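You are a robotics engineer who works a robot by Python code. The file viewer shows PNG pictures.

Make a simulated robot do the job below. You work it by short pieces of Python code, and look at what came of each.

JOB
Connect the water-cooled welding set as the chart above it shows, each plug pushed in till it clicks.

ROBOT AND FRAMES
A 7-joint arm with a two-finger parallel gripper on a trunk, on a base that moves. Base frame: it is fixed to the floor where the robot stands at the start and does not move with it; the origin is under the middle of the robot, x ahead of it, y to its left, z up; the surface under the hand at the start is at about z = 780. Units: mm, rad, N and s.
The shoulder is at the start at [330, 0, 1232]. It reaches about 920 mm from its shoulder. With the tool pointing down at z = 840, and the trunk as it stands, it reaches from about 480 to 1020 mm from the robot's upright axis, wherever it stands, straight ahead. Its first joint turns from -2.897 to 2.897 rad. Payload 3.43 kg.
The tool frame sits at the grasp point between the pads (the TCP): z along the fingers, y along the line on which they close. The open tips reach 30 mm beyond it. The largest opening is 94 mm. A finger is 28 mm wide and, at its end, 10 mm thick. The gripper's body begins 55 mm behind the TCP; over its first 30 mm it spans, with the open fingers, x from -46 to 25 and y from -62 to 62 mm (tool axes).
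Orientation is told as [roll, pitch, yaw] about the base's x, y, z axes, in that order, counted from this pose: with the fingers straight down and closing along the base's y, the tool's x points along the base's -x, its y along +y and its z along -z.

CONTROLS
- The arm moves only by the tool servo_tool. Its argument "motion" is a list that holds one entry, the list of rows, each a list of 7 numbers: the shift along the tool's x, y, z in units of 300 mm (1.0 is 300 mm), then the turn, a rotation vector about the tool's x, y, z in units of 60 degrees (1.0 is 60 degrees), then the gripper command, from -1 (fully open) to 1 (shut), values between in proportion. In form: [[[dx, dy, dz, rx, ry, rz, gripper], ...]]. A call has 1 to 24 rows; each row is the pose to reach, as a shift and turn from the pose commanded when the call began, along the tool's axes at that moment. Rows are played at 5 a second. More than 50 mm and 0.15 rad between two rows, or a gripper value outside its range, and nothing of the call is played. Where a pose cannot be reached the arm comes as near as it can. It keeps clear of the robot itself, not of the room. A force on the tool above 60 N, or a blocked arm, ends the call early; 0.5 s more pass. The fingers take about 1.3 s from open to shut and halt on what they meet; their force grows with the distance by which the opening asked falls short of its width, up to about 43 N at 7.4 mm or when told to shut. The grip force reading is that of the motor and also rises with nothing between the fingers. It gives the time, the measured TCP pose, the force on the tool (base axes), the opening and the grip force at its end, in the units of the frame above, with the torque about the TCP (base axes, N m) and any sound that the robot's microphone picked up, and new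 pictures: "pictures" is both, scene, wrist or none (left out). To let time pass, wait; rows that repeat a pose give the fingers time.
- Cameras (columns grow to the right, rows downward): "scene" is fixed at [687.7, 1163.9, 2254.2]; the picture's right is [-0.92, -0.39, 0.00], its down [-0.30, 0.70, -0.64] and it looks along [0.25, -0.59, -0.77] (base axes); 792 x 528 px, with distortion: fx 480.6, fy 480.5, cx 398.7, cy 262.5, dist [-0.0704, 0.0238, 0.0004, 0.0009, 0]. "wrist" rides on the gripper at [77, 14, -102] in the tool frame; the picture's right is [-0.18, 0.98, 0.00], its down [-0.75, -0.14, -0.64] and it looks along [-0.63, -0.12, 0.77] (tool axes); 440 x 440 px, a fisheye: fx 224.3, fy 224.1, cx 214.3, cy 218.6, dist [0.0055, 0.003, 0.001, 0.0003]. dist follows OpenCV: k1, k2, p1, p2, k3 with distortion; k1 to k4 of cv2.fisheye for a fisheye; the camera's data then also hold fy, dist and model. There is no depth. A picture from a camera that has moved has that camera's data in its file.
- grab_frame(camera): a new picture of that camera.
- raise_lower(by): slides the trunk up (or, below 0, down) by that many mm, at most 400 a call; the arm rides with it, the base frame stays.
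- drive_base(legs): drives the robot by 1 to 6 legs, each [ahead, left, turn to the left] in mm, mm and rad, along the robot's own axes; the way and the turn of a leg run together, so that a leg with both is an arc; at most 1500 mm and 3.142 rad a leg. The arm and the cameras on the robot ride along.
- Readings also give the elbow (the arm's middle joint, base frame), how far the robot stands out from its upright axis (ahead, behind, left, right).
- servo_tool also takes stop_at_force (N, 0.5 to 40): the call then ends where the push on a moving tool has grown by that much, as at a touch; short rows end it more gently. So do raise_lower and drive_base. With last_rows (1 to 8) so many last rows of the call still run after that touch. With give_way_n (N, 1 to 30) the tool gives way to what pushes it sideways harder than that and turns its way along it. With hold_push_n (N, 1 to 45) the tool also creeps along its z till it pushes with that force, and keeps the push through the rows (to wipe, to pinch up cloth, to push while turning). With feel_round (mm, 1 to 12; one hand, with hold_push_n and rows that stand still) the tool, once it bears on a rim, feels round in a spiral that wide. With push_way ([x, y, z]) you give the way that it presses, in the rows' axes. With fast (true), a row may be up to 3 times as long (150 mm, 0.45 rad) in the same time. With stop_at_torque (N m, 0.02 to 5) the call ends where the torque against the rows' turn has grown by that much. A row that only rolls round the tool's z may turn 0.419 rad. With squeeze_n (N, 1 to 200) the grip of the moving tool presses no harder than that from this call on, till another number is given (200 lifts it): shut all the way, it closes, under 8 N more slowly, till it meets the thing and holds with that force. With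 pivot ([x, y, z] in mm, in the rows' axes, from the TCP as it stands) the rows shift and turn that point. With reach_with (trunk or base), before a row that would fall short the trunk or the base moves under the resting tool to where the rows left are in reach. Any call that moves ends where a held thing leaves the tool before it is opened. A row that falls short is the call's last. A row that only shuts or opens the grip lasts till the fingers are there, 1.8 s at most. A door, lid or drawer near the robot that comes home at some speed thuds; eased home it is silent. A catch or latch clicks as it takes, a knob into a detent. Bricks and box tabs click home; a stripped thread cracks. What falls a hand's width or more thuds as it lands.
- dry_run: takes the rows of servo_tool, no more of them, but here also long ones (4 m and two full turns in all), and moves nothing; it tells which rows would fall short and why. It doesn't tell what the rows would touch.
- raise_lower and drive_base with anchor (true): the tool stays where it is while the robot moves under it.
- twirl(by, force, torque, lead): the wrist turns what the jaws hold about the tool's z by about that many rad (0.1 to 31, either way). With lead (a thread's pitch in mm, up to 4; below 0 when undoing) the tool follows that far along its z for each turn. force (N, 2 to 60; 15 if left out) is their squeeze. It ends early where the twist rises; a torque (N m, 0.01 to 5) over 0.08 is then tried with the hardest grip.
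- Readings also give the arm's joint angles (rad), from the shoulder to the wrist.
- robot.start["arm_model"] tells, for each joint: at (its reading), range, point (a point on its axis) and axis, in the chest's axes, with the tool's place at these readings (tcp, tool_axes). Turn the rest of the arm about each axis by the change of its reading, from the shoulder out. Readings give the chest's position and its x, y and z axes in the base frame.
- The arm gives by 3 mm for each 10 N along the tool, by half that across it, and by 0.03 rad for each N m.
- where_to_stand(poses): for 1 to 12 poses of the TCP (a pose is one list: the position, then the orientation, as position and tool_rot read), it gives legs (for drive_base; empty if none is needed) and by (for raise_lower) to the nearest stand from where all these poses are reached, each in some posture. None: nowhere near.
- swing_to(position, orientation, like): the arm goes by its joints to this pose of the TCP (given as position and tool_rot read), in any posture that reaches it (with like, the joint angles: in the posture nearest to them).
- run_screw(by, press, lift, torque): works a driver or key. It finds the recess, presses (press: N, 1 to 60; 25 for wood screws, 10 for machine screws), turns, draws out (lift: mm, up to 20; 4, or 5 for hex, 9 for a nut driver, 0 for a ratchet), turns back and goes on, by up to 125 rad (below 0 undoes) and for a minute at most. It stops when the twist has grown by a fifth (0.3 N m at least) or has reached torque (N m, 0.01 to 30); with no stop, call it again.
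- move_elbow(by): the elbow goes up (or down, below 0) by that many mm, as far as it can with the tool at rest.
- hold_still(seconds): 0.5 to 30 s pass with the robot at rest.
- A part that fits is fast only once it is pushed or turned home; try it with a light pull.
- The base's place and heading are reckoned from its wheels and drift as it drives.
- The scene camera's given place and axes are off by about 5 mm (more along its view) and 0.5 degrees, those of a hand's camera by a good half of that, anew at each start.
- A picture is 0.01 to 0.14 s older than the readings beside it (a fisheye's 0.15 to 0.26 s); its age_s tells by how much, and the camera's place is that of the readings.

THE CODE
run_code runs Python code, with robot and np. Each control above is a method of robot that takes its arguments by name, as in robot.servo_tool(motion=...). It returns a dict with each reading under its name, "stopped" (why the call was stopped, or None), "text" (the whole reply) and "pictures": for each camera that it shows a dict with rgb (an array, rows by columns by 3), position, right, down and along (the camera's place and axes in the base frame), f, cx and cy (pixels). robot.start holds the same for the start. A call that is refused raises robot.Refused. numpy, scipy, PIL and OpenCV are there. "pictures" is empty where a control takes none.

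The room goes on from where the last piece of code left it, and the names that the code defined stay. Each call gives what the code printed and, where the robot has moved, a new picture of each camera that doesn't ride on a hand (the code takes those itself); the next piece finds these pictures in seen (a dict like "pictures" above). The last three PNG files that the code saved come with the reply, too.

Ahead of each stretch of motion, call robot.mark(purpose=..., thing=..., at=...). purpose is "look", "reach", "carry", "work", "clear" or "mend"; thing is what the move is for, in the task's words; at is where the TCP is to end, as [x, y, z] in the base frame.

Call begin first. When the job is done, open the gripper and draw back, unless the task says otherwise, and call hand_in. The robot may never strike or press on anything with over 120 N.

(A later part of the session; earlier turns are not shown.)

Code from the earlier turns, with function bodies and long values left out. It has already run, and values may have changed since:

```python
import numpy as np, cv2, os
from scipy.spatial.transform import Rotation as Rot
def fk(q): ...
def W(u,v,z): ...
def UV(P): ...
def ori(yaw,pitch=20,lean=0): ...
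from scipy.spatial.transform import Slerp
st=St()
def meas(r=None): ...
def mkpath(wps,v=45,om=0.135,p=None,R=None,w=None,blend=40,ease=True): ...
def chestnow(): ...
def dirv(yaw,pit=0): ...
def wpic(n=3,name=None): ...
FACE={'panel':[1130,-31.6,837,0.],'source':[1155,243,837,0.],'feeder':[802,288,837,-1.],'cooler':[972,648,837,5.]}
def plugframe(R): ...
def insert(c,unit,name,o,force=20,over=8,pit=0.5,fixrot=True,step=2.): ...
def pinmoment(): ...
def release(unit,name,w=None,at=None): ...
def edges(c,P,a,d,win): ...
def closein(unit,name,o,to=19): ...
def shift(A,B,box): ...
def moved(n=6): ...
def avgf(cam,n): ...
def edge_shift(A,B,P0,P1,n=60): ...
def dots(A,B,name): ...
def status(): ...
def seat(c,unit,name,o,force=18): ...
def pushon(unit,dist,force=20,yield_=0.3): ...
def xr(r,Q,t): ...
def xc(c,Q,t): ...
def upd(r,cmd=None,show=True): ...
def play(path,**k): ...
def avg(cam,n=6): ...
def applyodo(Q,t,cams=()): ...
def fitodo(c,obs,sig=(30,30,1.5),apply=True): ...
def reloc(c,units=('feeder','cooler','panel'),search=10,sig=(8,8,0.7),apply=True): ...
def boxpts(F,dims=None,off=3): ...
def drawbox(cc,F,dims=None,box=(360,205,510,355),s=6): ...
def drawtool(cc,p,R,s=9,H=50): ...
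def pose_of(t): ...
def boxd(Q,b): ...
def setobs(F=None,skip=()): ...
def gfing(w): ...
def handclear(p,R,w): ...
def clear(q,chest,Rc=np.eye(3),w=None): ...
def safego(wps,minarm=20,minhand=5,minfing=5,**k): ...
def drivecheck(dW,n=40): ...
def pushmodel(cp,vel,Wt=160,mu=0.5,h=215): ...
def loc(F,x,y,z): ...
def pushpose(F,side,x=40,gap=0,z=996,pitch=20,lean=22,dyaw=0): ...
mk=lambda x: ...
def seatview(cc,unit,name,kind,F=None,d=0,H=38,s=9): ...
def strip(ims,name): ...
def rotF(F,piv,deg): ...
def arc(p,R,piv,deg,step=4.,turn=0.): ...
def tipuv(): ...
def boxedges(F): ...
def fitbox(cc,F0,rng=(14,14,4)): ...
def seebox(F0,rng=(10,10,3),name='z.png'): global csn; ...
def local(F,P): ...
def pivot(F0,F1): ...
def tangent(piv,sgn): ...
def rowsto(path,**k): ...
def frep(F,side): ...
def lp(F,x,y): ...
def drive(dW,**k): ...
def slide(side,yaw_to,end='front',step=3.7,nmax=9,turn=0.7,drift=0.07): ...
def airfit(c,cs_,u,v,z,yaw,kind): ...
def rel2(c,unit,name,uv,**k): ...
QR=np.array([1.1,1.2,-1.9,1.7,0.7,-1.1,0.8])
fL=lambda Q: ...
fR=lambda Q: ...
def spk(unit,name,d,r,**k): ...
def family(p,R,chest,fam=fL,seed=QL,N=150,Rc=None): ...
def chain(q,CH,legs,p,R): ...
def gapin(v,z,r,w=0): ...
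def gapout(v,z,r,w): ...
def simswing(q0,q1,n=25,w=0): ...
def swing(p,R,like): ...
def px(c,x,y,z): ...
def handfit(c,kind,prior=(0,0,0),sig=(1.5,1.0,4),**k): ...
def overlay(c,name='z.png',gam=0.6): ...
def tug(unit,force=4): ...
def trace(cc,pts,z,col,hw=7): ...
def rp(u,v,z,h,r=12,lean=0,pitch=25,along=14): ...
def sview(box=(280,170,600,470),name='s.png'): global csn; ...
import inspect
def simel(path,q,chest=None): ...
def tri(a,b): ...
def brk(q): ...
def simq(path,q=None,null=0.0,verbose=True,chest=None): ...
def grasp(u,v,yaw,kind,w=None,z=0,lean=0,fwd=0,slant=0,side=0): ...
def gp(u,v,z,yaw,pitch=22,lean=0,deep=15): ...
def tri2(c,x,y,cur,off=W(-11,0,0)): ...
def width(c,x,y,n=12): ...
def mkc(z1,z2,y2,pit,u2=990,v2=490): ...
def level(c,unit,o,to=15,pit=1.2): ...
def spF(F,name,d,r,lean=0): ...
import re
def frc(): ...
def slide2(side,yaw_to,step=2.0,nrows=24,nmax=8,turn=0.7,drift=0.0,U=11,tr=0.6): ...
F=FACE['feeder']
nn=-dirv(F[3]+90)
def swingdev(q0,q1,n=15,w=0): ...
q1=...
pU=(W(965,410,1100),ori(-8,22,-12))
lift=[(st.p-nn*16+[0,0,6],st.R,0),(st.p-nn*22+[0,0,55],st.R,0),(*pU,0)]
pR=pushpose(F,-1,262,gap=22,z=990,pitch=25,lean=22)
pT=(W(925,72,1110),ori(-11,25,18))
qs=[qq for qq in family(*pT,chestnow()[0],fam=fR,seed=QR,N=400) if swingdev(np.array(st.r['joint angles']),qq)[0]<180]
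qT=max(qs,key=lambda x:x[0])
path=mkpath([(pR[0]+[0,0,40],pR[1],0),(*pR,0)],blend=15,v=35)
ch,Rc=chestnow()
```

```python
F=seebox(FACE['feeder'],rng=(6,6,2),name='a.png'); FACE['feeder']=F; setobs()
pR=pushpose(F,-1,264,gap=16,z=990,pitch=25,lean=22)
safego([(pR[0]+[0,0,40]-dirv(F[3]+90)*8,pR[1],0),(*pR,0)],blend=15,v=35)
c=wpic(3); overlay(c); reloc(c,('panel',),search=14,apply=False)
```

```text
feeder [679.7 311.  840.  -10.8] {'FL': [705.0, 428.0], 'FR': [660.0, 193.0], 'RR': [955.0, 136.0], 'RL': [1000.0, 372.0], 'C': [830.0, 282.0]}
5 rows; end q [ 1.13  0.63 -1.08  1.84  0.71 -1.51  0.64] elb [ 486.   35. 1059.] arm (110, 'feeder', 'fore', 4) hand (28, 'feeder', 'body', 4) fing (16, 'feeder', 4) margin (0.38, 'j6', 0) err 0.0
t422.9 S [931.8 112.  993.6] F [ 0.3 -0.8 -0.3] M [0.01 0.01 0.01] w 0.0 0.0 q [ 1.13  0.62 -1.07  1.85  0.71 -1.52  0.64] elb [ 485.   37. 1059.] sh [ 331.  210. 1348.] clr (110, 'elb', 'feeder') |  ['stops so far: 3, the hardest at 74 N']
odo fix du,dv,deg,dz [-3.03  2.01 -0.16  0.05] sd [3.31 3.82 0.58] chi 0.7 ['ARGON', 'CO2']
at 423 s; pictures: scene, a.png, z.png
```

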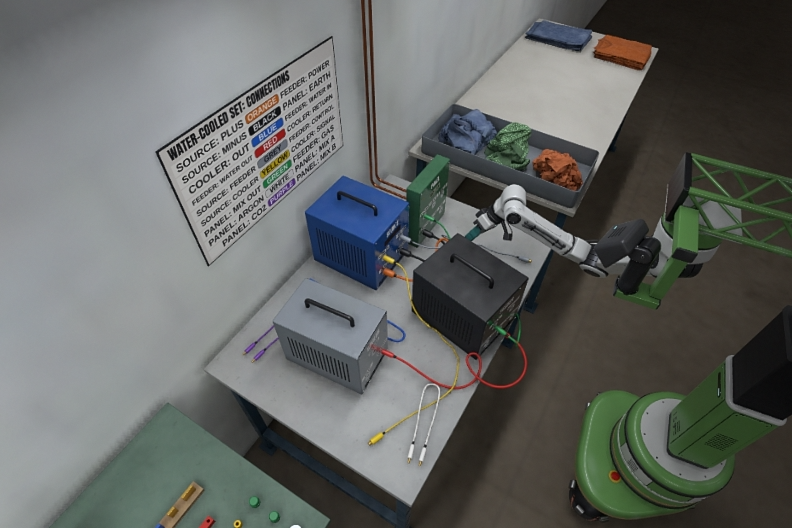

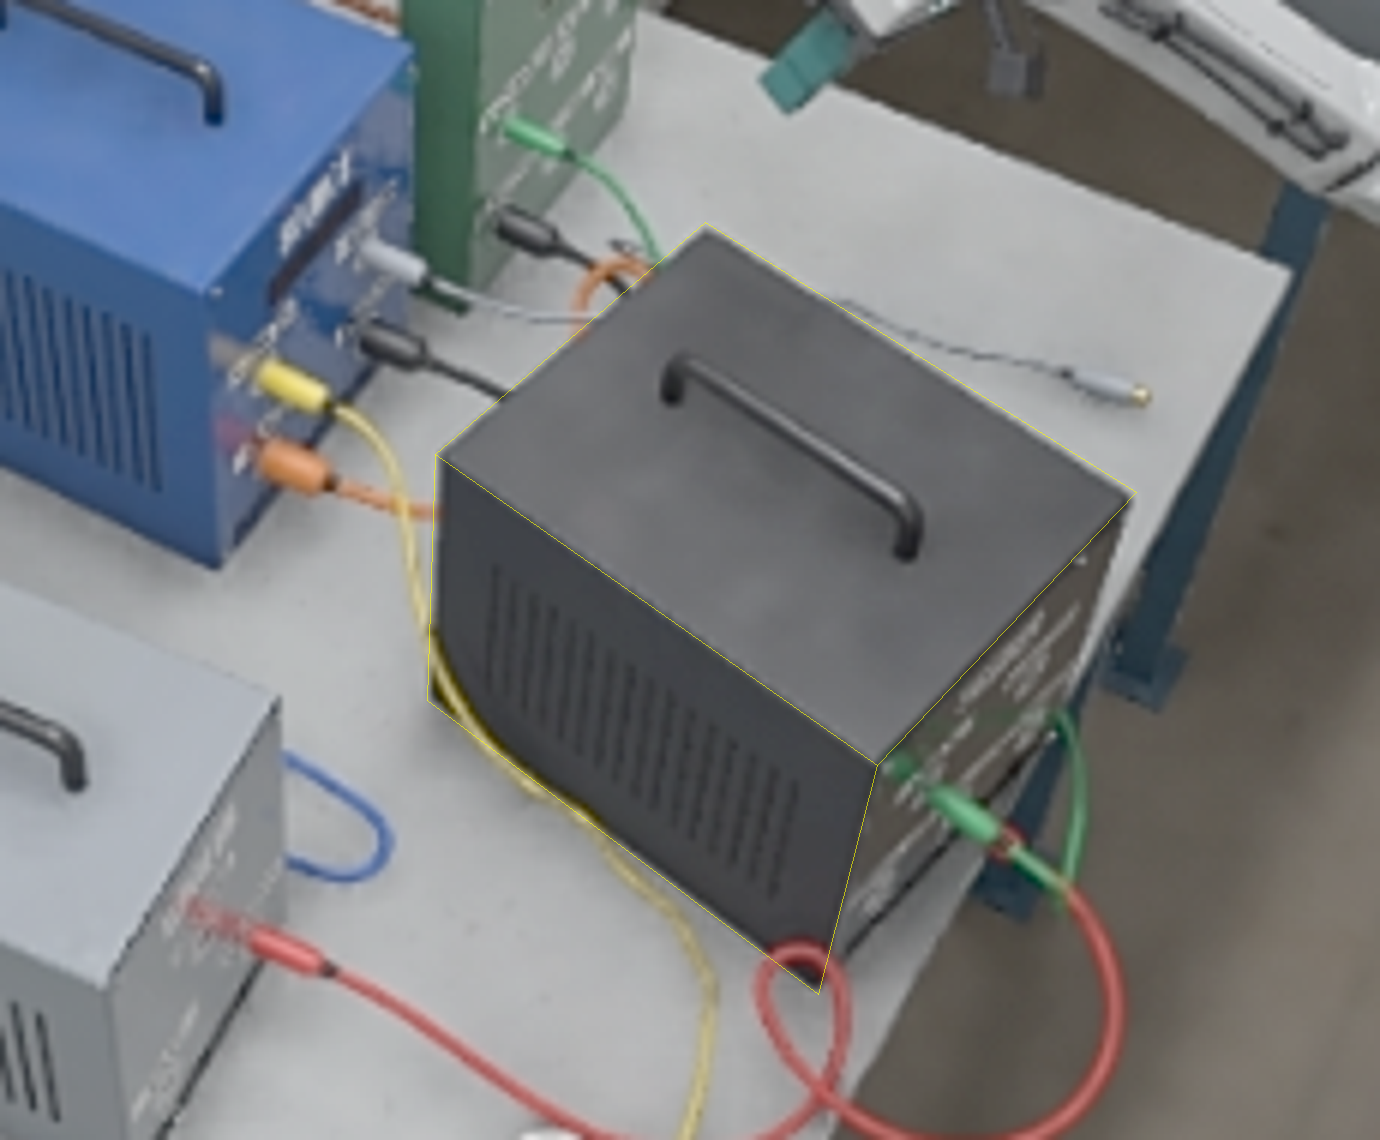

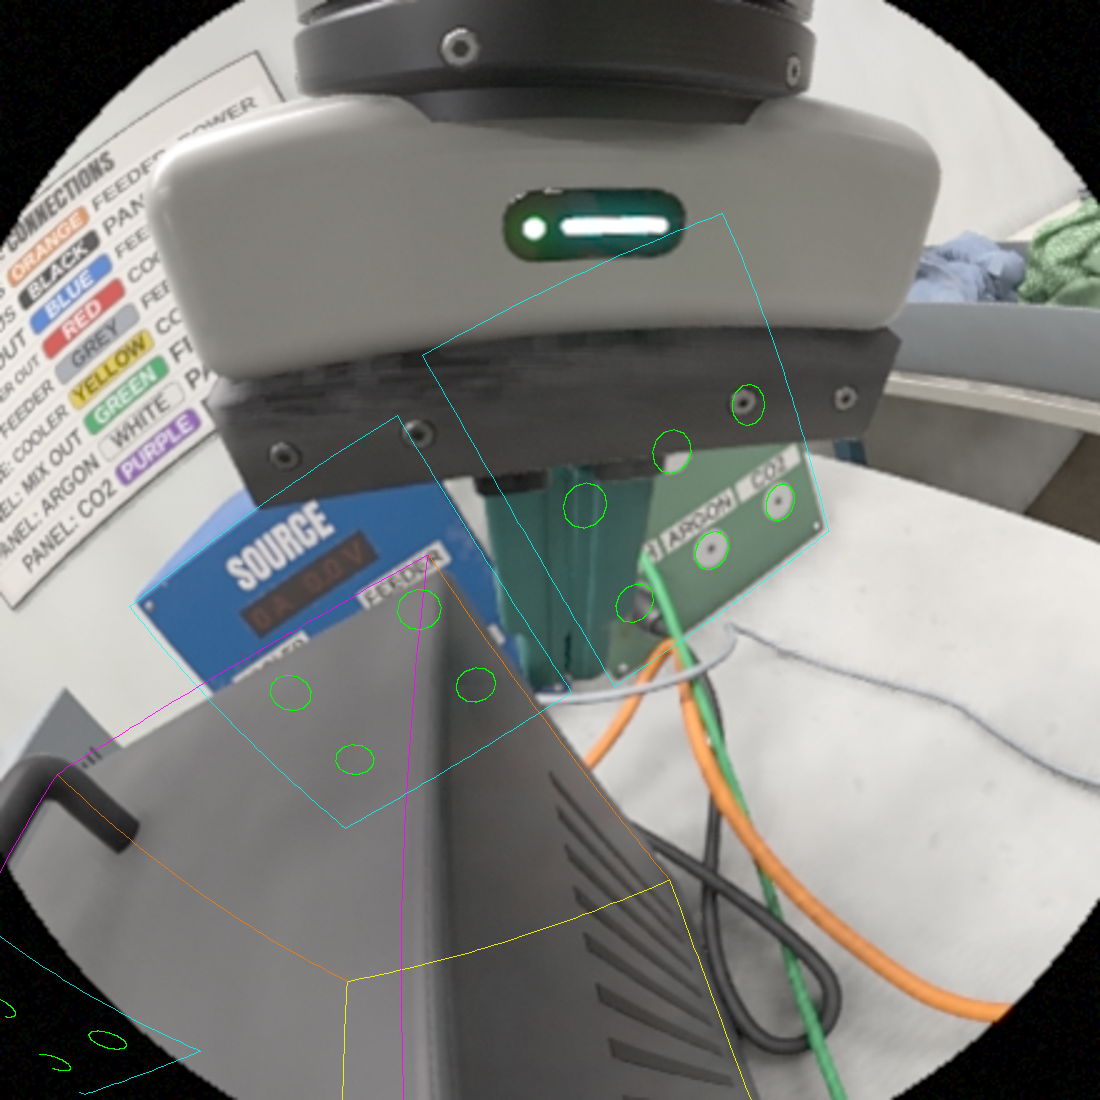

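```python
F2=rotF(F,boxpts(F)['FL'],26)
robot.mark(purpose='work',thing='slide the feeder back toward its place',at=[float(x) for x in pushpose(F2,-1,270,z=992,pitch=25,lean=22)[0]])
slide2(-1,15,nmax=3,step=2.4)
```

```text
preload [ 8.3  1.4 -0.3] [ 263. -137.] stopped in row 4: the force on the tool changed by as much as was asked; the commanded pose now lies on the row's line, as far along as the tool got
at 425 s; pictures: scene
```

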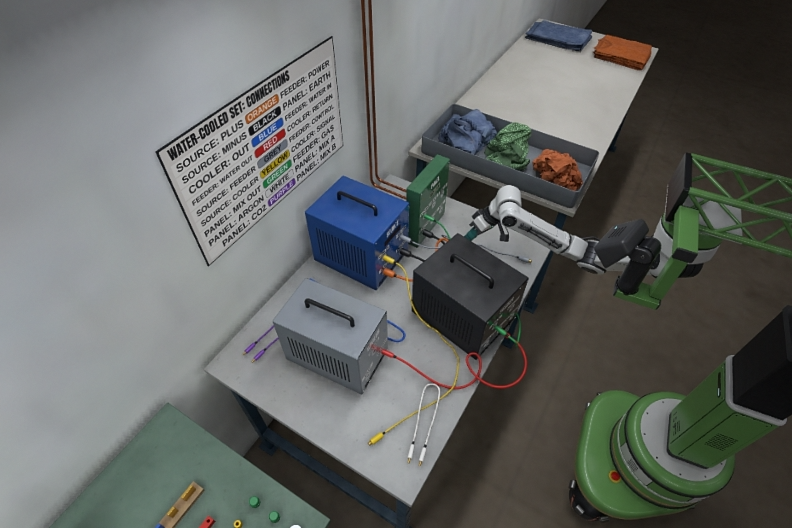

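```python
applyodo(np.eye(3),W(0,5,0))
slide2(-1,15,nmax=3,step=2.4)
```

```text
preload [14.  11.6  3.8] [ 263. -131.] None
feeder [683.6 309.5 840.   -8. ] {'FL': [703.0, 428.0], 'FR': [670.0, 190.0], 'RR': [967.0, 148.0], 'RL': [1000.0, 386.0], 'C': [835.0, 288.0]}
  t 429.4 n,t,up [ 5.9 -1.4 -0.7] |F| 6.0 tip [ 270. -129.] 992.0 base [31.2, 163.2, 0.01] stopped in row 15: the force on the tool changed by as much
at 430 s; pictures: scene, z.png
```

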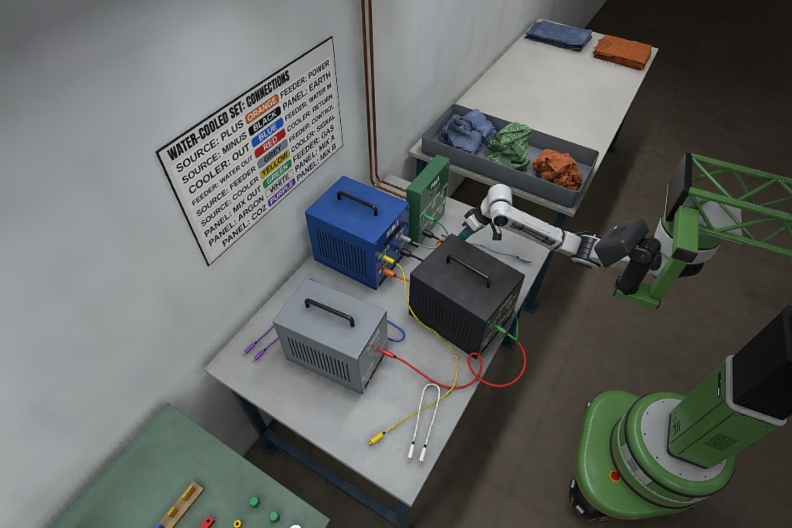

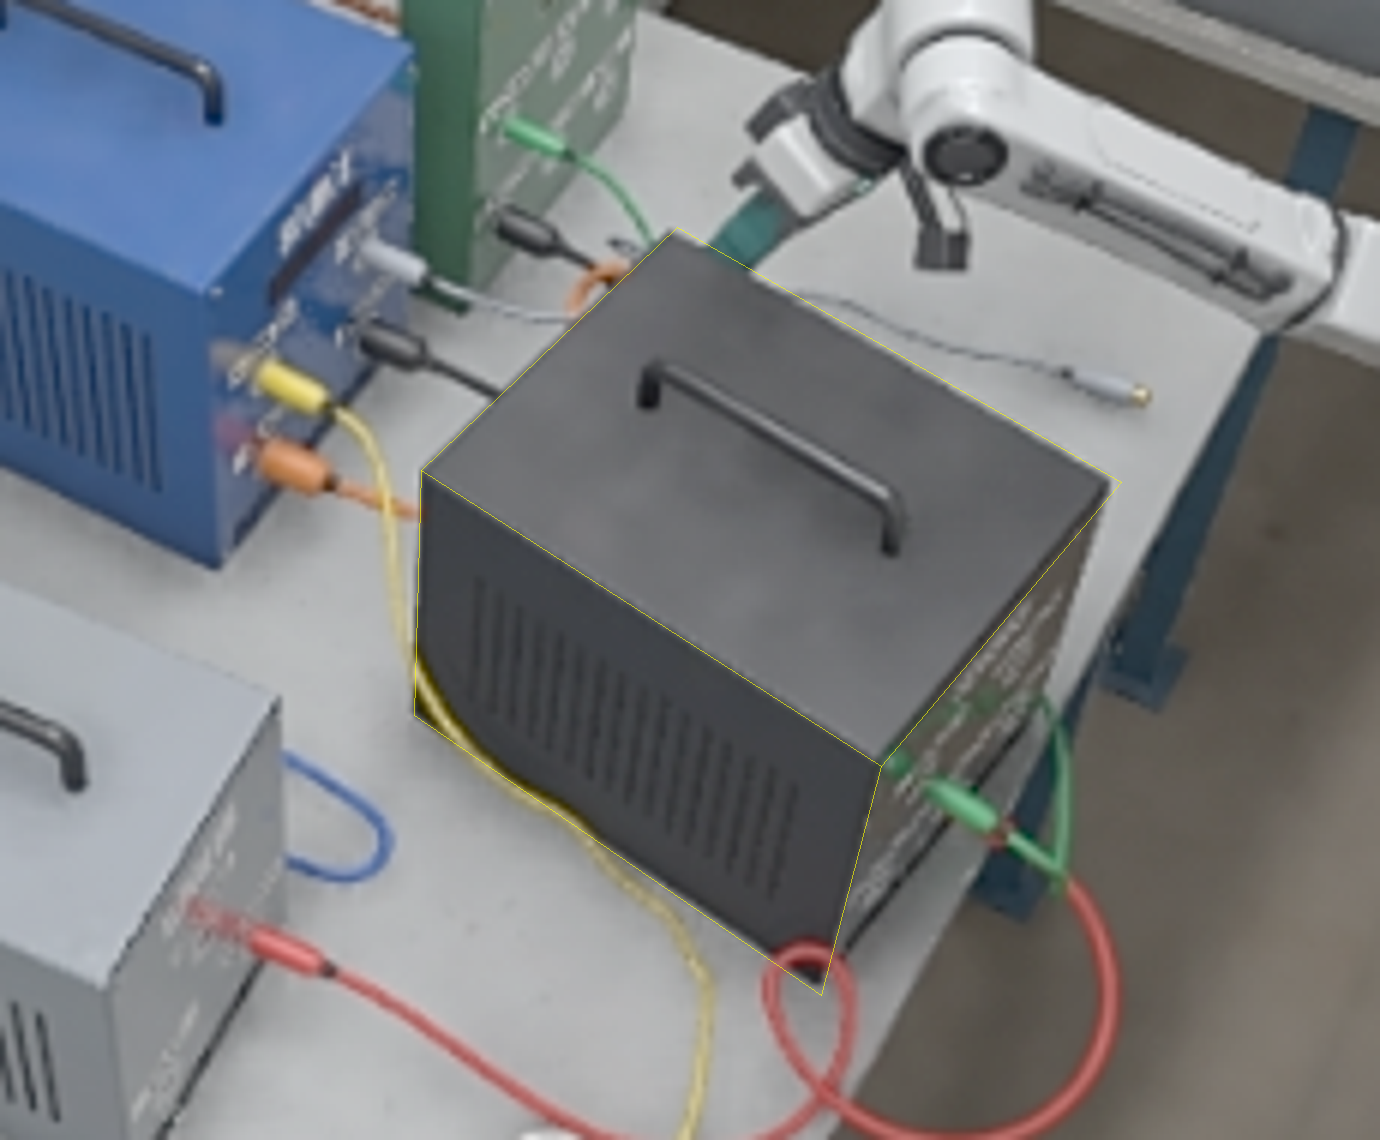

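```python
def slide3(side,yaw_to,step=2.5,m=4,nmax=8,turn=0.8,U=11,tr=0.6):
    F=FACE['feeder']; sg=-side; key='FR' if side>0 else 'FL'; upv=np.array([0,0,1.]); piv=boxpts(F)[key]
    def ax(F): return -side*dirv(F[3]+90),dirv(F[3])
    def fr(F): f=-np.array(st.r['contact_force']); n,t=ax(F); return np.array([f@n,f@t,f[2]])
    if fr(F)[0]<12: st.p,st.R=meas()
    for i in range(nmax):
        rem=(yaw_to-F[3])*sg
        if rem<0.5: break
        f=fr(F); f0=np.linalg.norm(f); n,t=ax(F); t0=tipuv(); rad=np.linalg.norm(t0[:2]-piv)
        if f0<30:
            d=np.clip((np.array([30,30*tr,U*0.8])-f)/[1.8,2.6,3.5],[0,-3,-3],[13,7,3]); dp=n*d[0]+t*d[1]+upv*d[2]; k=int(np.ceil(np.linalg.norm(dp)/4)); rows=[(st.p+dp*(j+1)/k,st.R,0) for j in range(k)]; load=True
        else:
            cor=t*np.clip((tr*f[0]-f[1])/2.4*0.5,-2.5,2.5)+upv*np.clip((U-f[2])/3.5*0.6,-2.5,1.5 if t0[2]<1002 else 0); ar=arc(st.p,st.R,piv,sg*min(rem,np.degrees(m*step/rad)),step,turn=turn)
            rows=[(p+cor*(j+1)/len(ar),R,0) for j,(p,R,w) in enumerate(ar)]; load=False
        r=rowsto(rows,stop_at_force=float(np.clip(61-f0,19,40))); mv=tipuv()-t0
        if not load: F=rotF(F,piv,sg*np.degrees(max(0,UV(n)[:2]@mv[:2])/local(F,t0)[0]))
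        print('  t',r['time_s'],'n,t,up',fr(F).round(1),'|F|',np.linalg.norm(fr(F)).round(),'moved',np.round([UV(n)@mv,UV(t)@mv,mv[2]],1),'tip',local(F,tipuv()).round(),'th',round(F[3],1),r['robot x, y, heading'],(r['stopped'] or '')[:40])
        if r['stopped'] or local(F,tipuv())[0]>287 or tipuv()[2]>1012 or np.linalg.norm(fr(F))>54: break
    FACE['feeder']=seebox(F,rng=(8,8,2.5)); setobs(); print('tip',local(FACE['feeder'],tipuv()).round())
slide3(-1,15,nmax=8)
```

```text
t 430.8 n,t,up [23.6 20.3  7.3] |F| 32.0 moved [ 1.3  0.4 -0.4] tip [ 270. -128.] th -8.0 [32.7, 159.3, 0.011] 
  t 432.1 n,t,up [34.3 24.6  7.7] |F| 43.0 moved [2.1 4.1 1.5] tip [ 273. -128.] th -7.6 [33.0, 159.4, 0.011] 
  t 433.1 n,t,up [ 6.1 -0.6  1. ] |F| 6.0 moved [ 0.3  1.5 -0.3] tip [ 274. -128.] th -7.5 [29.4, 162.3, 0.009] stopped in row 2: the force on the tool 
feeder [689.1 305.8 840.   -6.5] {'FL': [706.0, 425.0], 'FR': [679.0, 186.0], 'RR': [977.0, 152.0], 'RL': [1004.0, 391.0], 'C': [841.0, 289.0]}
tip [ 267. -130.]
at 433 s; pictures: scene, z.png
```

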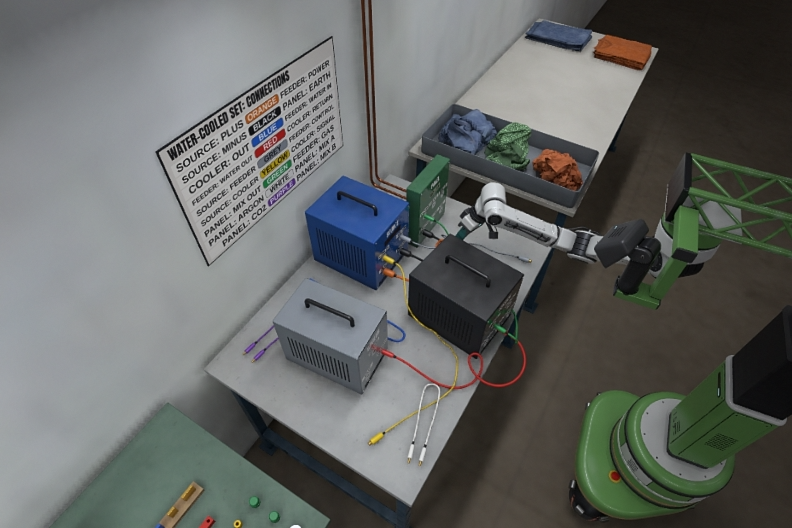

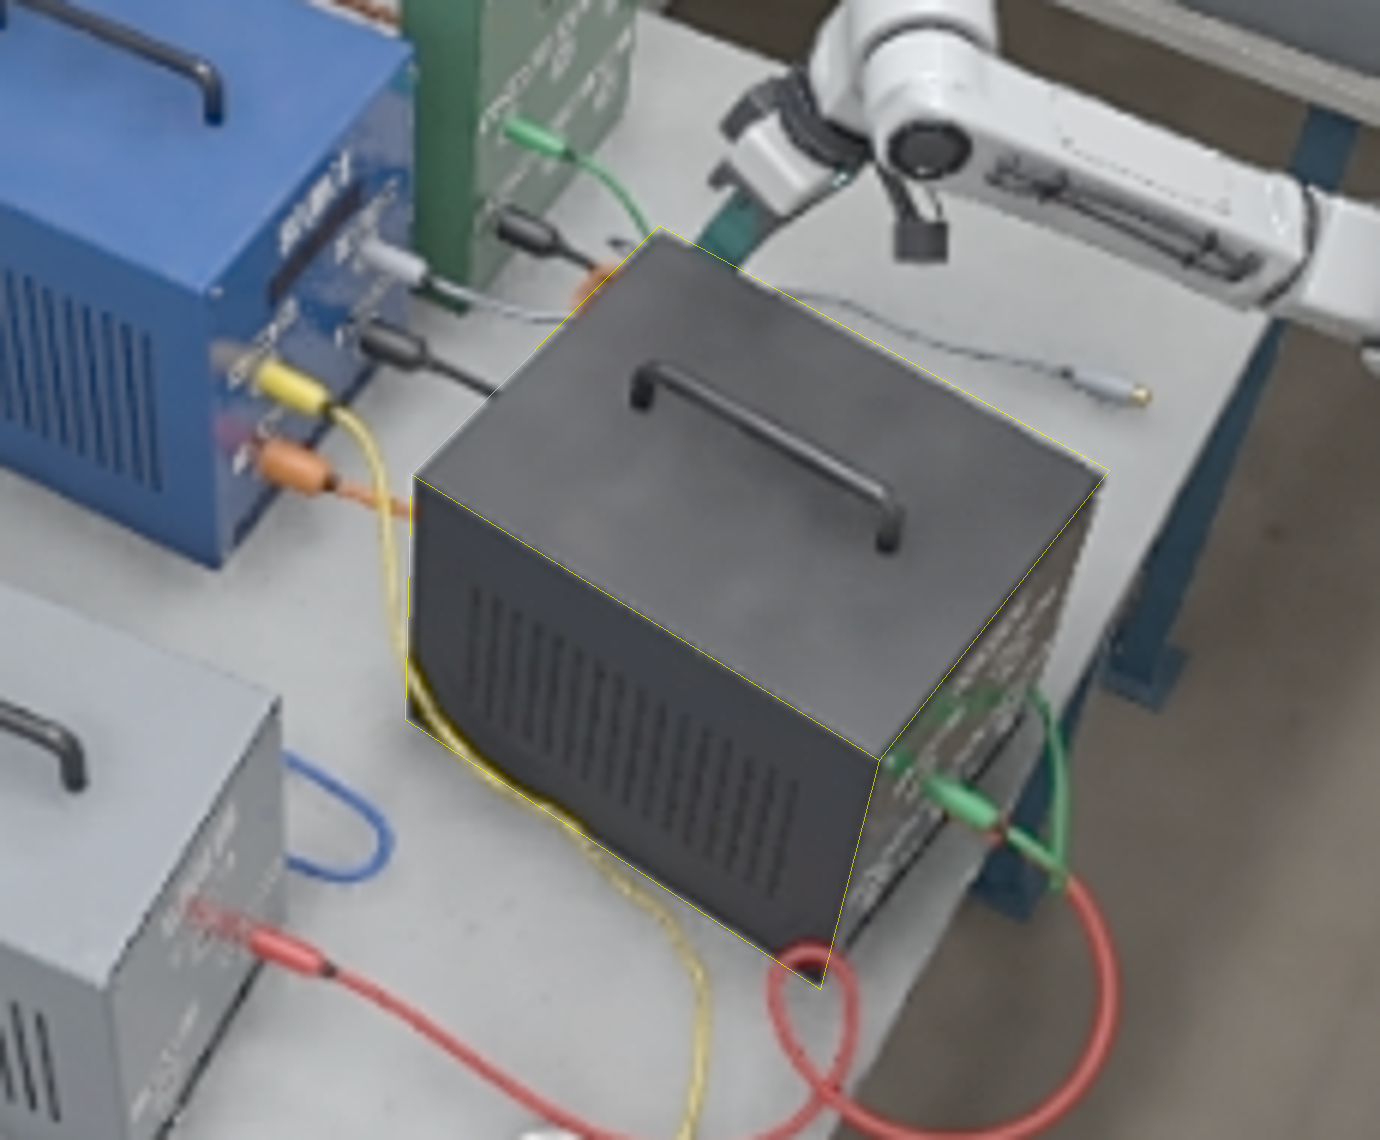

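```python
for l in st.log:
    t=float(re.search(r'time_s: ([\d.]+)',l).group(1))
    if 136<t<232 or t>389:
        f=np.array(eval(re.search(r'contact_force: \[(.*?)\]',l).group(1))); p=np.array(eval(re.search(r'position: \[(.*?)\]',l).group(1))); s=re.search(r'stopped in row (\d+)',l); rot=eval(re.search(r'tool_rot: \[(.*?)\]',l).group(1))
        if np.linalg.norm(f)>4 or s: print(t,UV(-f).round(),UV(p).round(),np.degrees(rot).round(),'stop row '+s.group(1) if s else '')
```

```text
137.6 [-4. -6.  2.] [ 856.  450. 1019.] [-20. -32.  -5.] stop row 11
138.7 [-26. -22.   8.] [ 854.  450. 1021.] [-19. -33.  -4.] 
139.4 [-28. -28.  10.] [ 854.  447. 1021.] [-19. -33.  -4.] 
139.9 [-30. -29.  10.] [ 851.  448. 1020.] [-18. -34.  -4.] 
140.5 [-26. -30.  10.] [ 849.  447. 1021.] [-18. -33.  -4.] 
142.5 [-3. -3.  0.] [ 830.  431. 1023.] [-18. -34.  -2.] stop row 7
143.1 [-7. -7. -3.] [ 830.  432. 1025.] [-17. -34.  -2.] 
145.0 [-3. -7. -0.] [ 819.  424. 1026.] [-14. -37.  -2.] stop row 7
145.9 [-20. -22.   5.] [ 819.  424. 1026.] [-13. -37.  -2.] 
148.3 [-23. -36.   6.] [ 804.  413. 1027.] [-11. -38.  -2.] 
150.9 [-15. -39.   5.] [ 788.  396. 1028.] [-11. -38.  -2.] 
153.4 [-15. -42.   3.] [ 773.  381. 1030.] [-11. -37.  -1.] 
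160.1 [-18.  14.   3.] [ 823.  112. 1014.] [ 23. -31. -13.] 
165.2 [-23.  39.   2.] [ 787.  135. 1015.] [ 21. -32. -19.] 
166.7 [-1.  7.  1.] [ 782.  141. 1016.] [ 20. -32. -21.] stop row 5
167.6 [-9.  9.  7.] [ 781.  140. 1016.] [ 20. -32. -21.] 
168.1 [-11.  16.   7.] [ 780.  140. 1016.] [ 20. -32. -21.] 
173.3 [-8. 43.  7.] [ 734.  197. 1020.] [ 17. -32. -29.] 
176.8 [3. 3. 0.] [ 714.  233. 1018.] [ 16. -32. -33.] stop row 13
177.7 [ 8. 17.  2.] [ 714.  233. 1018.] [ 15. -32. -33.] 
182.7 [ 3.  3. -0.] [ 688.  303. 1019.] [ 12. -33. -42.] stop row 22
204.1 [10.  2. -2.] [943. 585. 869.] [ -0. -22.  -3.] 
205.0 [-5.  2.  2.] [943. 585. 868.] [ -0. -23.  -3.] 
210.5 [-17. -14.   8.] [ 832.  531. 1013.] [-22. -30. -24.] 
215.6 [-29. -31.   5.] [ 750.  502. 1017.] [-20. -31. -13.] 
219.0 [-2. -3. -2.] [ 708.  474. 1018.] [-20. -32.  -8.] stop row 13
220.0 [ -5. -17.   2.] [ 708.  473. 1018.] [-19. -32.  -8.] 
224.5 [-12. -38.   2.] [ 668.  436. 1021.] [-17. -32.  -1.] 
390.9 [  7. -12.   3.] [ 874.  456. 1015.] [-21. -23.   3.] 
392.7 [ 0. -3. -1.] [ 879.  453. 1017.] [-18. -21.  -1.] stop row 7
394.6 [ 11. -13.   3.] [ 904.  455. 1018.] [-22. -23.   3.] 
395.4 [ 21. -19.   6.] [ 906.  456. 1017.] [-21. -22.   3.] 
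396.2 [ 18. -29.  20.] [ 906.  455. 1018.] [-19. -22.   2.] 
396.9 [ 1. -5. -1.] [ 907.  454. 1018.] [-19. -22.   2.] stop row 1
397.9 [ 20. -23.   4.] [ 908.  453. 1018.] [-18. -21.   2.] 
398.5 [ 27. -31.   6.] [ 908.  452. 1018.] [-17. -21.   2.] 
399.4 [ 21. -34.   6.] [ 913.  450. 1020.] [-16. -21.   2.] 
400.3 [ 18. -36.   6.] [ 916.  447. 1021.] [-16. -21.   1.] 
401.6 [-1. -7. -1.] [ 920.  444. 1021.] [-15. -21.   0.] stop row 3
402.6 [ 12. -22.   2.] [ 920.  443. 1020.] [-14. -20.   1.] 
406.1 [ 5. -8. -3.] [ 944.  424. 1022.] [-12. -20.  -4.] stop row 15
406.9 [  8. -14.   3.] [ 944.  424. 1022.] [-12. -20.  -3.] 
411.6 [-1. -5.  1.] [ 964.  401. 1025.] [ -8. -19.  -7.] stop row 21
412.5 [  2. -11.   1.] [ 964.  401. 1025.] [ -8. -19.  -6.] 
415.2 [-3. -6.  0.] [ 968.  396. 1026.] [ -4. -18.  -8.] stop row 11
425.0 [ 3.  8. -0.] [ 905.  128. 1017.] [ 21. -22. -28.] stop row 4
425.8 [14. 12.  4.] [ 906.  129. 1017.] [ 20. -21. -28.] 
429.4 [-1.  6. -1.] [ 926.  141. 1019.] [ 17. -21. -25.] stop row 15
430.8 [23. 21.  7.] [ 927.  143. 1019.] [ 16. -20. -25.] 
432.1 [29. 31.  8.] [ 932.  145. 1021.] [ 15. -19. -23.] 
433.1 [0. 6. 1.] [ 934.  145. 1021.] [ 14. -19. -22.] stop row 2
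at 433 s; pictures: none, as the robot has not moved
```

```python
def relean(side,pitch=32,lean=23,x=None,z=None,back=2.0):
    F=FACE['feeder']; st.p,st.R=meas(); n=-side*dirv(F[3]+90); R=ori(F[3],pitch,-side*lean); g=gfing(0); g=g[g[:,2]==30]
    tip=st.p+st.R@[0,0,30]; d0=((st.p+g@st.R.T)@n).max(); lo=local(F,tipuv())
    if x: tip=tip+dirv(F[3])*(x-lo[0])
    if z: tip[2]=z
    p=tip-R@[0,0,30]; p=p+n*(d0-((p+g@R.T)@n).max()); sl=Slerp([0,1],Rot.from_matrix([st.R,R]))
    r=rowsto([(st.p+(p-st.p)*f-n*b,sl(f).as_matrix(),0) for f,b in ((0.33,back+1),(0.67,back+1),(1,back),(1,-1.5))]); print('relean',UV(-np.array(r['contact_force'])).round(1),local(F,tipuv()).round(),tipuv()[2].round())
relean(-1,x=270,z=990)
slide(-1,15,end='rear',nmax=3,drift=0.0)
```

```text
relean [3.  3.3 2.2] [ 270. -131.] 990.0
preload [18.1 14.4  3.8] None
feeder [689.1 306.  840.   -5.3] {'FL': [703.0, 425.0], 'FR': [681.0, 186.0], 'RR': [980.0, 159.0], 'RL': [1002.0, 398.0], 'C': [841.0, 292.0]}
  t 437.0 n,t,up [ 4.8 -3.2  1.1] |F| 5.9 tip [ 278. -130.] 991.0 q [ 1.    0.66 -1.04  1.74  0.66 -1.4   0.59] stopped in row 7: the force on the tool changed by as much as was asked; the commanded pose now lies on the row's line, as far along as the tool got
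at 437 s; pictures: scene, z.png
```

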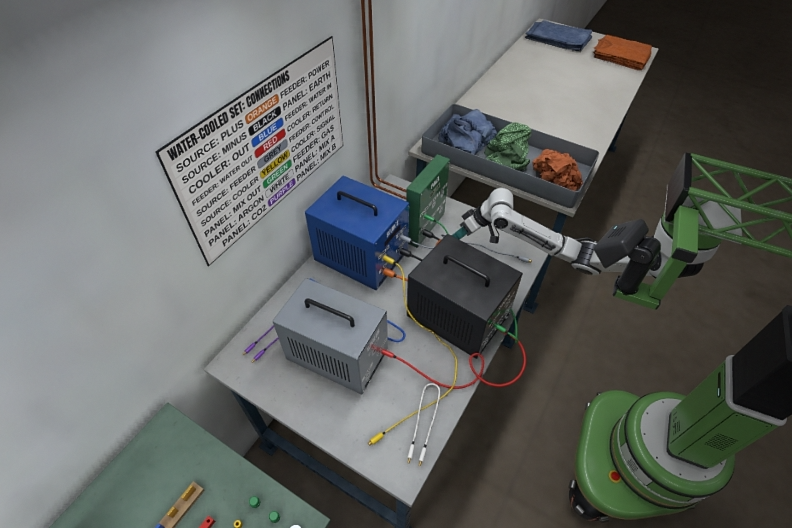

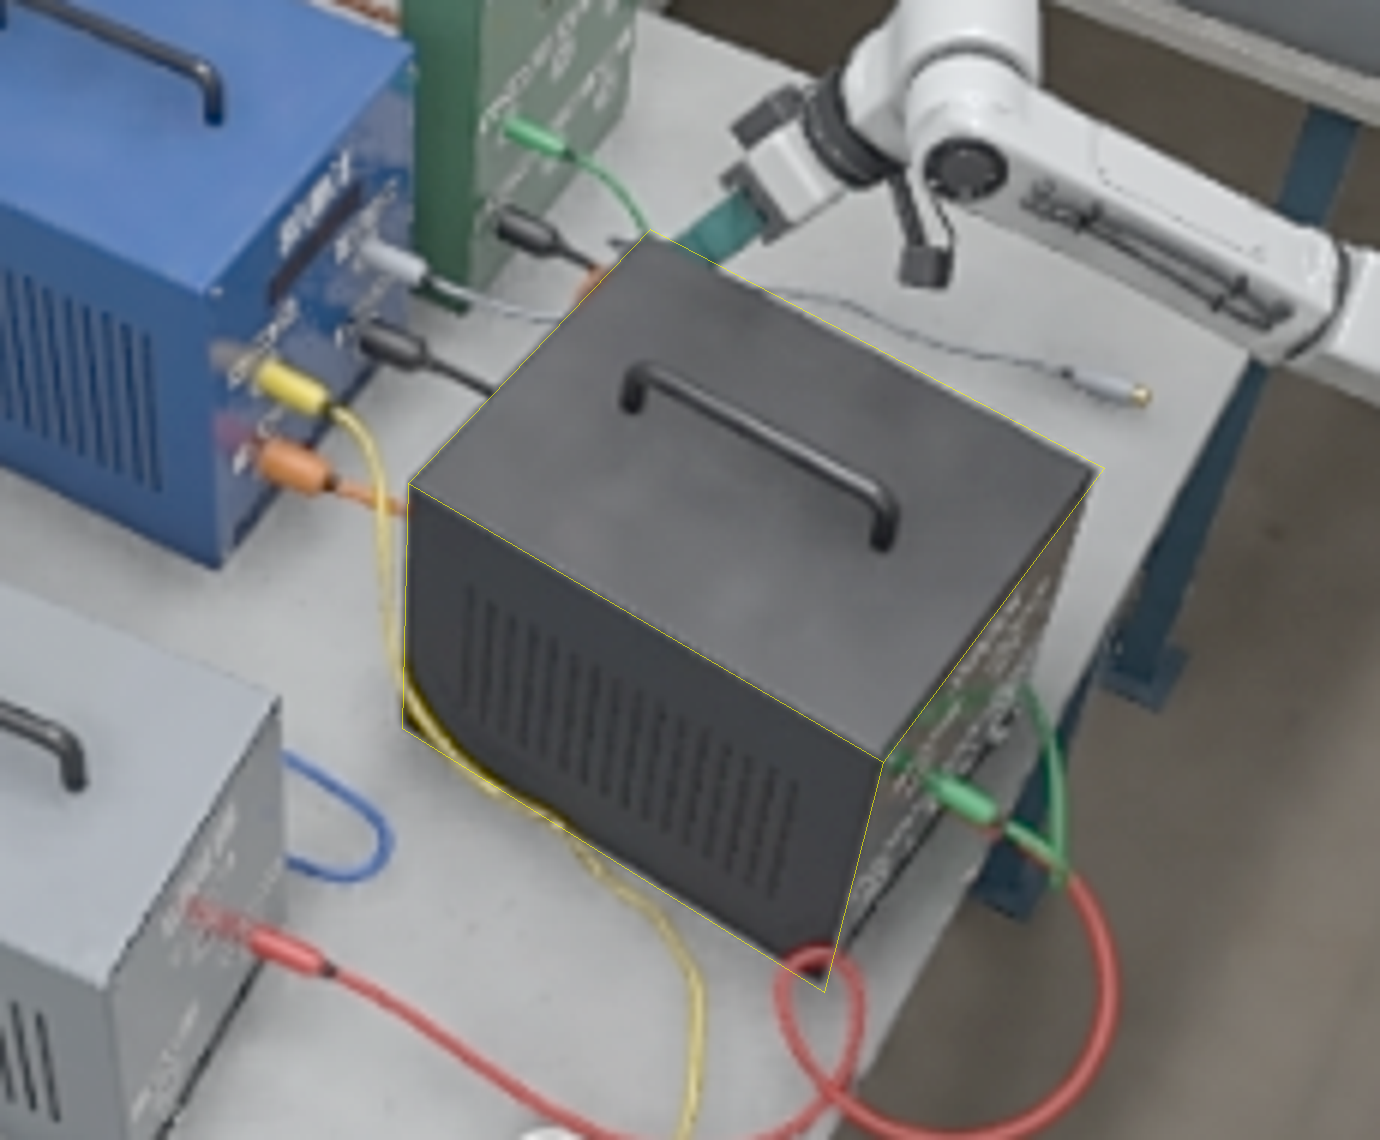

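```python
src=inspect.getsource(slide2).replace('lo[0]>286','lo[0]>303'); exec(src)
relean(-1,pitch=30,lean=23,x=290,z=990)
slide2(-1,10,nmax=3,step=1.5,tr=0.65,U=9)
```

```text
relean [ 3.7  4.4 -0.4] [ 288. -129.] 990.0
preload [18.7 15.4  5.2] [ 290. -129.] None
feeder [696.4 302.4 840.   -1.7] {'FL': [703.0, 422.0], 'FR': [696.0, 182.0], 'RR': [996.0, 173.0], 'RL': [1003.0, 413.0], 'C': [849.0, 298.0]}
  t 443.5 n,t,up [ 5.7 -3.7  0.1] |F| 6.8 tip [ 291. -130.] 991.0 base [32.0, 160.3, 0.01] stopped in row 20: the force on the tool changed by as much
at 444 s; pictures: scene, z.png
```

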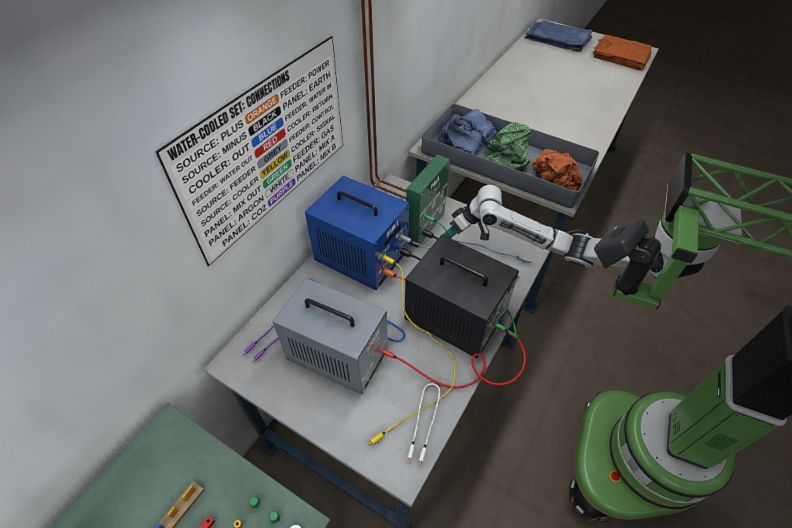

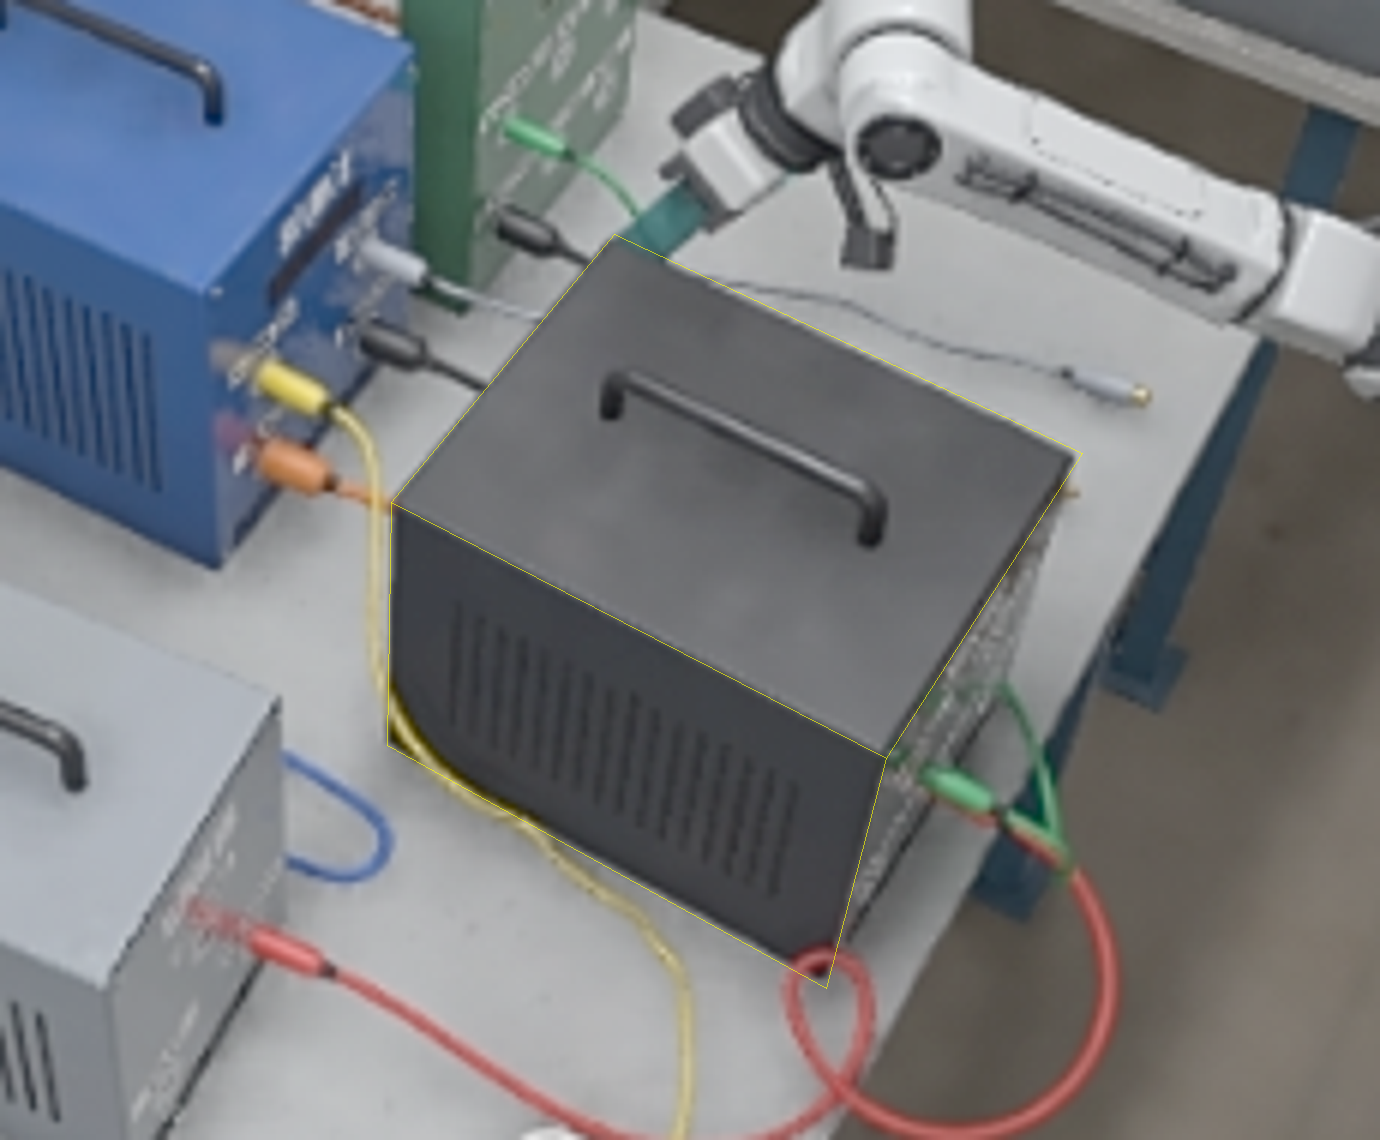

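```python
def stroke(side,yaw_to,step=2.4,x=288,U=8,tr=0.6,drift=-0.05,pitch=30,lean=23):
    F=FACE['feeder']; sg=-side; key='FR' if side>0 else 'FL'; upv=np.array([0,0,1.]); n=-side*dirv(F[3]+90); t=dirv(F[3])
    def fr(): f=-np.array(st.r['contact_force']); return np.array([f@n,f@t,f[2]])
    if fr()[0]<14:
        st.p,st.R=meas(); R=ori(F[3],pitch,-side*lean); g=gfing(0); g=g[g[:,2]==30]; k=((st.p+g@st.R.T)@n).argmax(); cp=st.p+st.R@g[k]; p=cp-R@g[k]
        K=(17.5-max(0,fr()[0]))/2.3; dp=n*K+t*(9-fr()[1])/3.2+upv*0.8; sl=Slerp([0,1],Rot.from_matrix([st.R,R]))
        r=rowsto([(st.p+(p-st.p)*f+dp*e,sl(f).as_matrix(),0) for f,e in ((0.6,0.2),(1,0.6),(1,1))],stop_at_force=40); print(' preload',fr().round(1),r['stopped'])
        if r['stopped'] or fr()[0]<8: return False
    f=fr(); f0=np.linalg.norm(f); B=boxpts(F); t0=tipuv(); rad=np.linalg.norm(t0[:2]-B[key]); pre=[]; p1=st.p; rem=(yaw_to-F[3])*sg
    if f0<35:
        d=np.clip((np.array([33,33*tr,U])-f)/[1.9,2.8,3.5],[0,-3,-3],[12,6,2]); dp=n*d[0]+t*d[1]+upv*d[2]; m=int(np.ceil(np.linalg.norm(dp)/3.5)); pre=[(st.p+dp*(k+1)/m,st.R,0) for k in range(m)]; p1=st.p+dp; cor=np.zeros(3)
    else: cor=t*np.clip((tr*f[0]-f[1])/2.4*0.6,-3,3)+upv*np.clip((U-f[2])/3.5*0.7,-3,2 if t0[2]<1002 else 0)
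    ar=arc(p1,st.R,B[key],sg*min(rem,np.degrees((24-len(pre))*step/rad)),step,turn=0.9)
    ar=[(p+cor*min(1,(k+1)/6)+t*drift*step*k,R,0) for k,(p,R,w) in enumerate(ar)]
    r=rowsto((pre+ar)[:24],stop_at_force=float(np.clip(59-f0,17,40))); ang=np.degrees(np.linalg.norm((tipuv()-t0)[:2])/rad)
    F=seebox(rotF(F,B[key],sg*ang),rng=(8,8,2)); FACE['feeder']=F; setobs(); lo=local(F,tipuv())
    print('  t',r['time_s'],'n,t,up',fr().round(1),'tip',lo.round(),tipuv()[2].round(),(r['stopped'] or '')[:70])
    return not('limit' in (r['stopped'] or '')) and lo[0]<303 and tipuv()[2]<1008
for i in range(4):
    if 10-FACE['feeder'][3]<1 or not stroke(-1,10.5): break
```

```text
preload [8.5 8.1 3.7] None
feeder [697.3 301.9 840.   -1.6] {'FL': [704.0, 422.0], 'FR': [697.0, 182.0], 'RR': [997.0, 173.0], 'RL': [1004.0, 413.0], 'C': [850.0, 298.0]}
  t 446.7 n,t,up [7.4 1.2 0.6] tip [ 296. -128.] 991.0 stopped in row 9: the force on the tool changed by as much as was aske
 preload [11.3  9.5  0.9] None
feeder [709.3 297.9 840.    4.3] {'FL': [703.0, 418.0], 'FR': [721.0, 178.0], 'RR': [1020.0, 201.0], 'RL': [1002.0, 440.0], 'C': [862.0, 309.0]}
  t 452.8 n,t,up [ 6.  -2.1  1.7] tip [ 298. -130.] 992.0 stopped in row 23: the force on the tool changed by as much as was ask
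 preload [9.8 7.7 2. ] None
feeder [710.3 297.  840.    4.8] {'FL': [703.0, 417.0], 'FR': [723.0, 178.0], 'RR': [1022.0, 203.0], 'RL': [1002.0, 442.0], 'C': [863.0, 310.0]}
  t 456.0 n,t,up [ 7.1 -2.4  1.7] tip [ 299. -130.] 991.0 stopped in row 10: the force on the tool changed by as much as was ask
 preload [10.1  3.4  0.6] None
feeder [711.1 296.6 840.    5. ] {'FL': [704.0, 416.0], 'FR': [725.0, 177.0], 'RR': [1023.0, 204.0], 'RL': [1002.0, 443.0], 'C': [864.0, 310.0]}
  t 459.3 n,t,up [ 8.1 -0.5  0.7] tip [ 300. -129.] 992.0 stopped in row 9: the force on the tool changed by as much as was aske
at 459 s; pictures: scene, z.png
```

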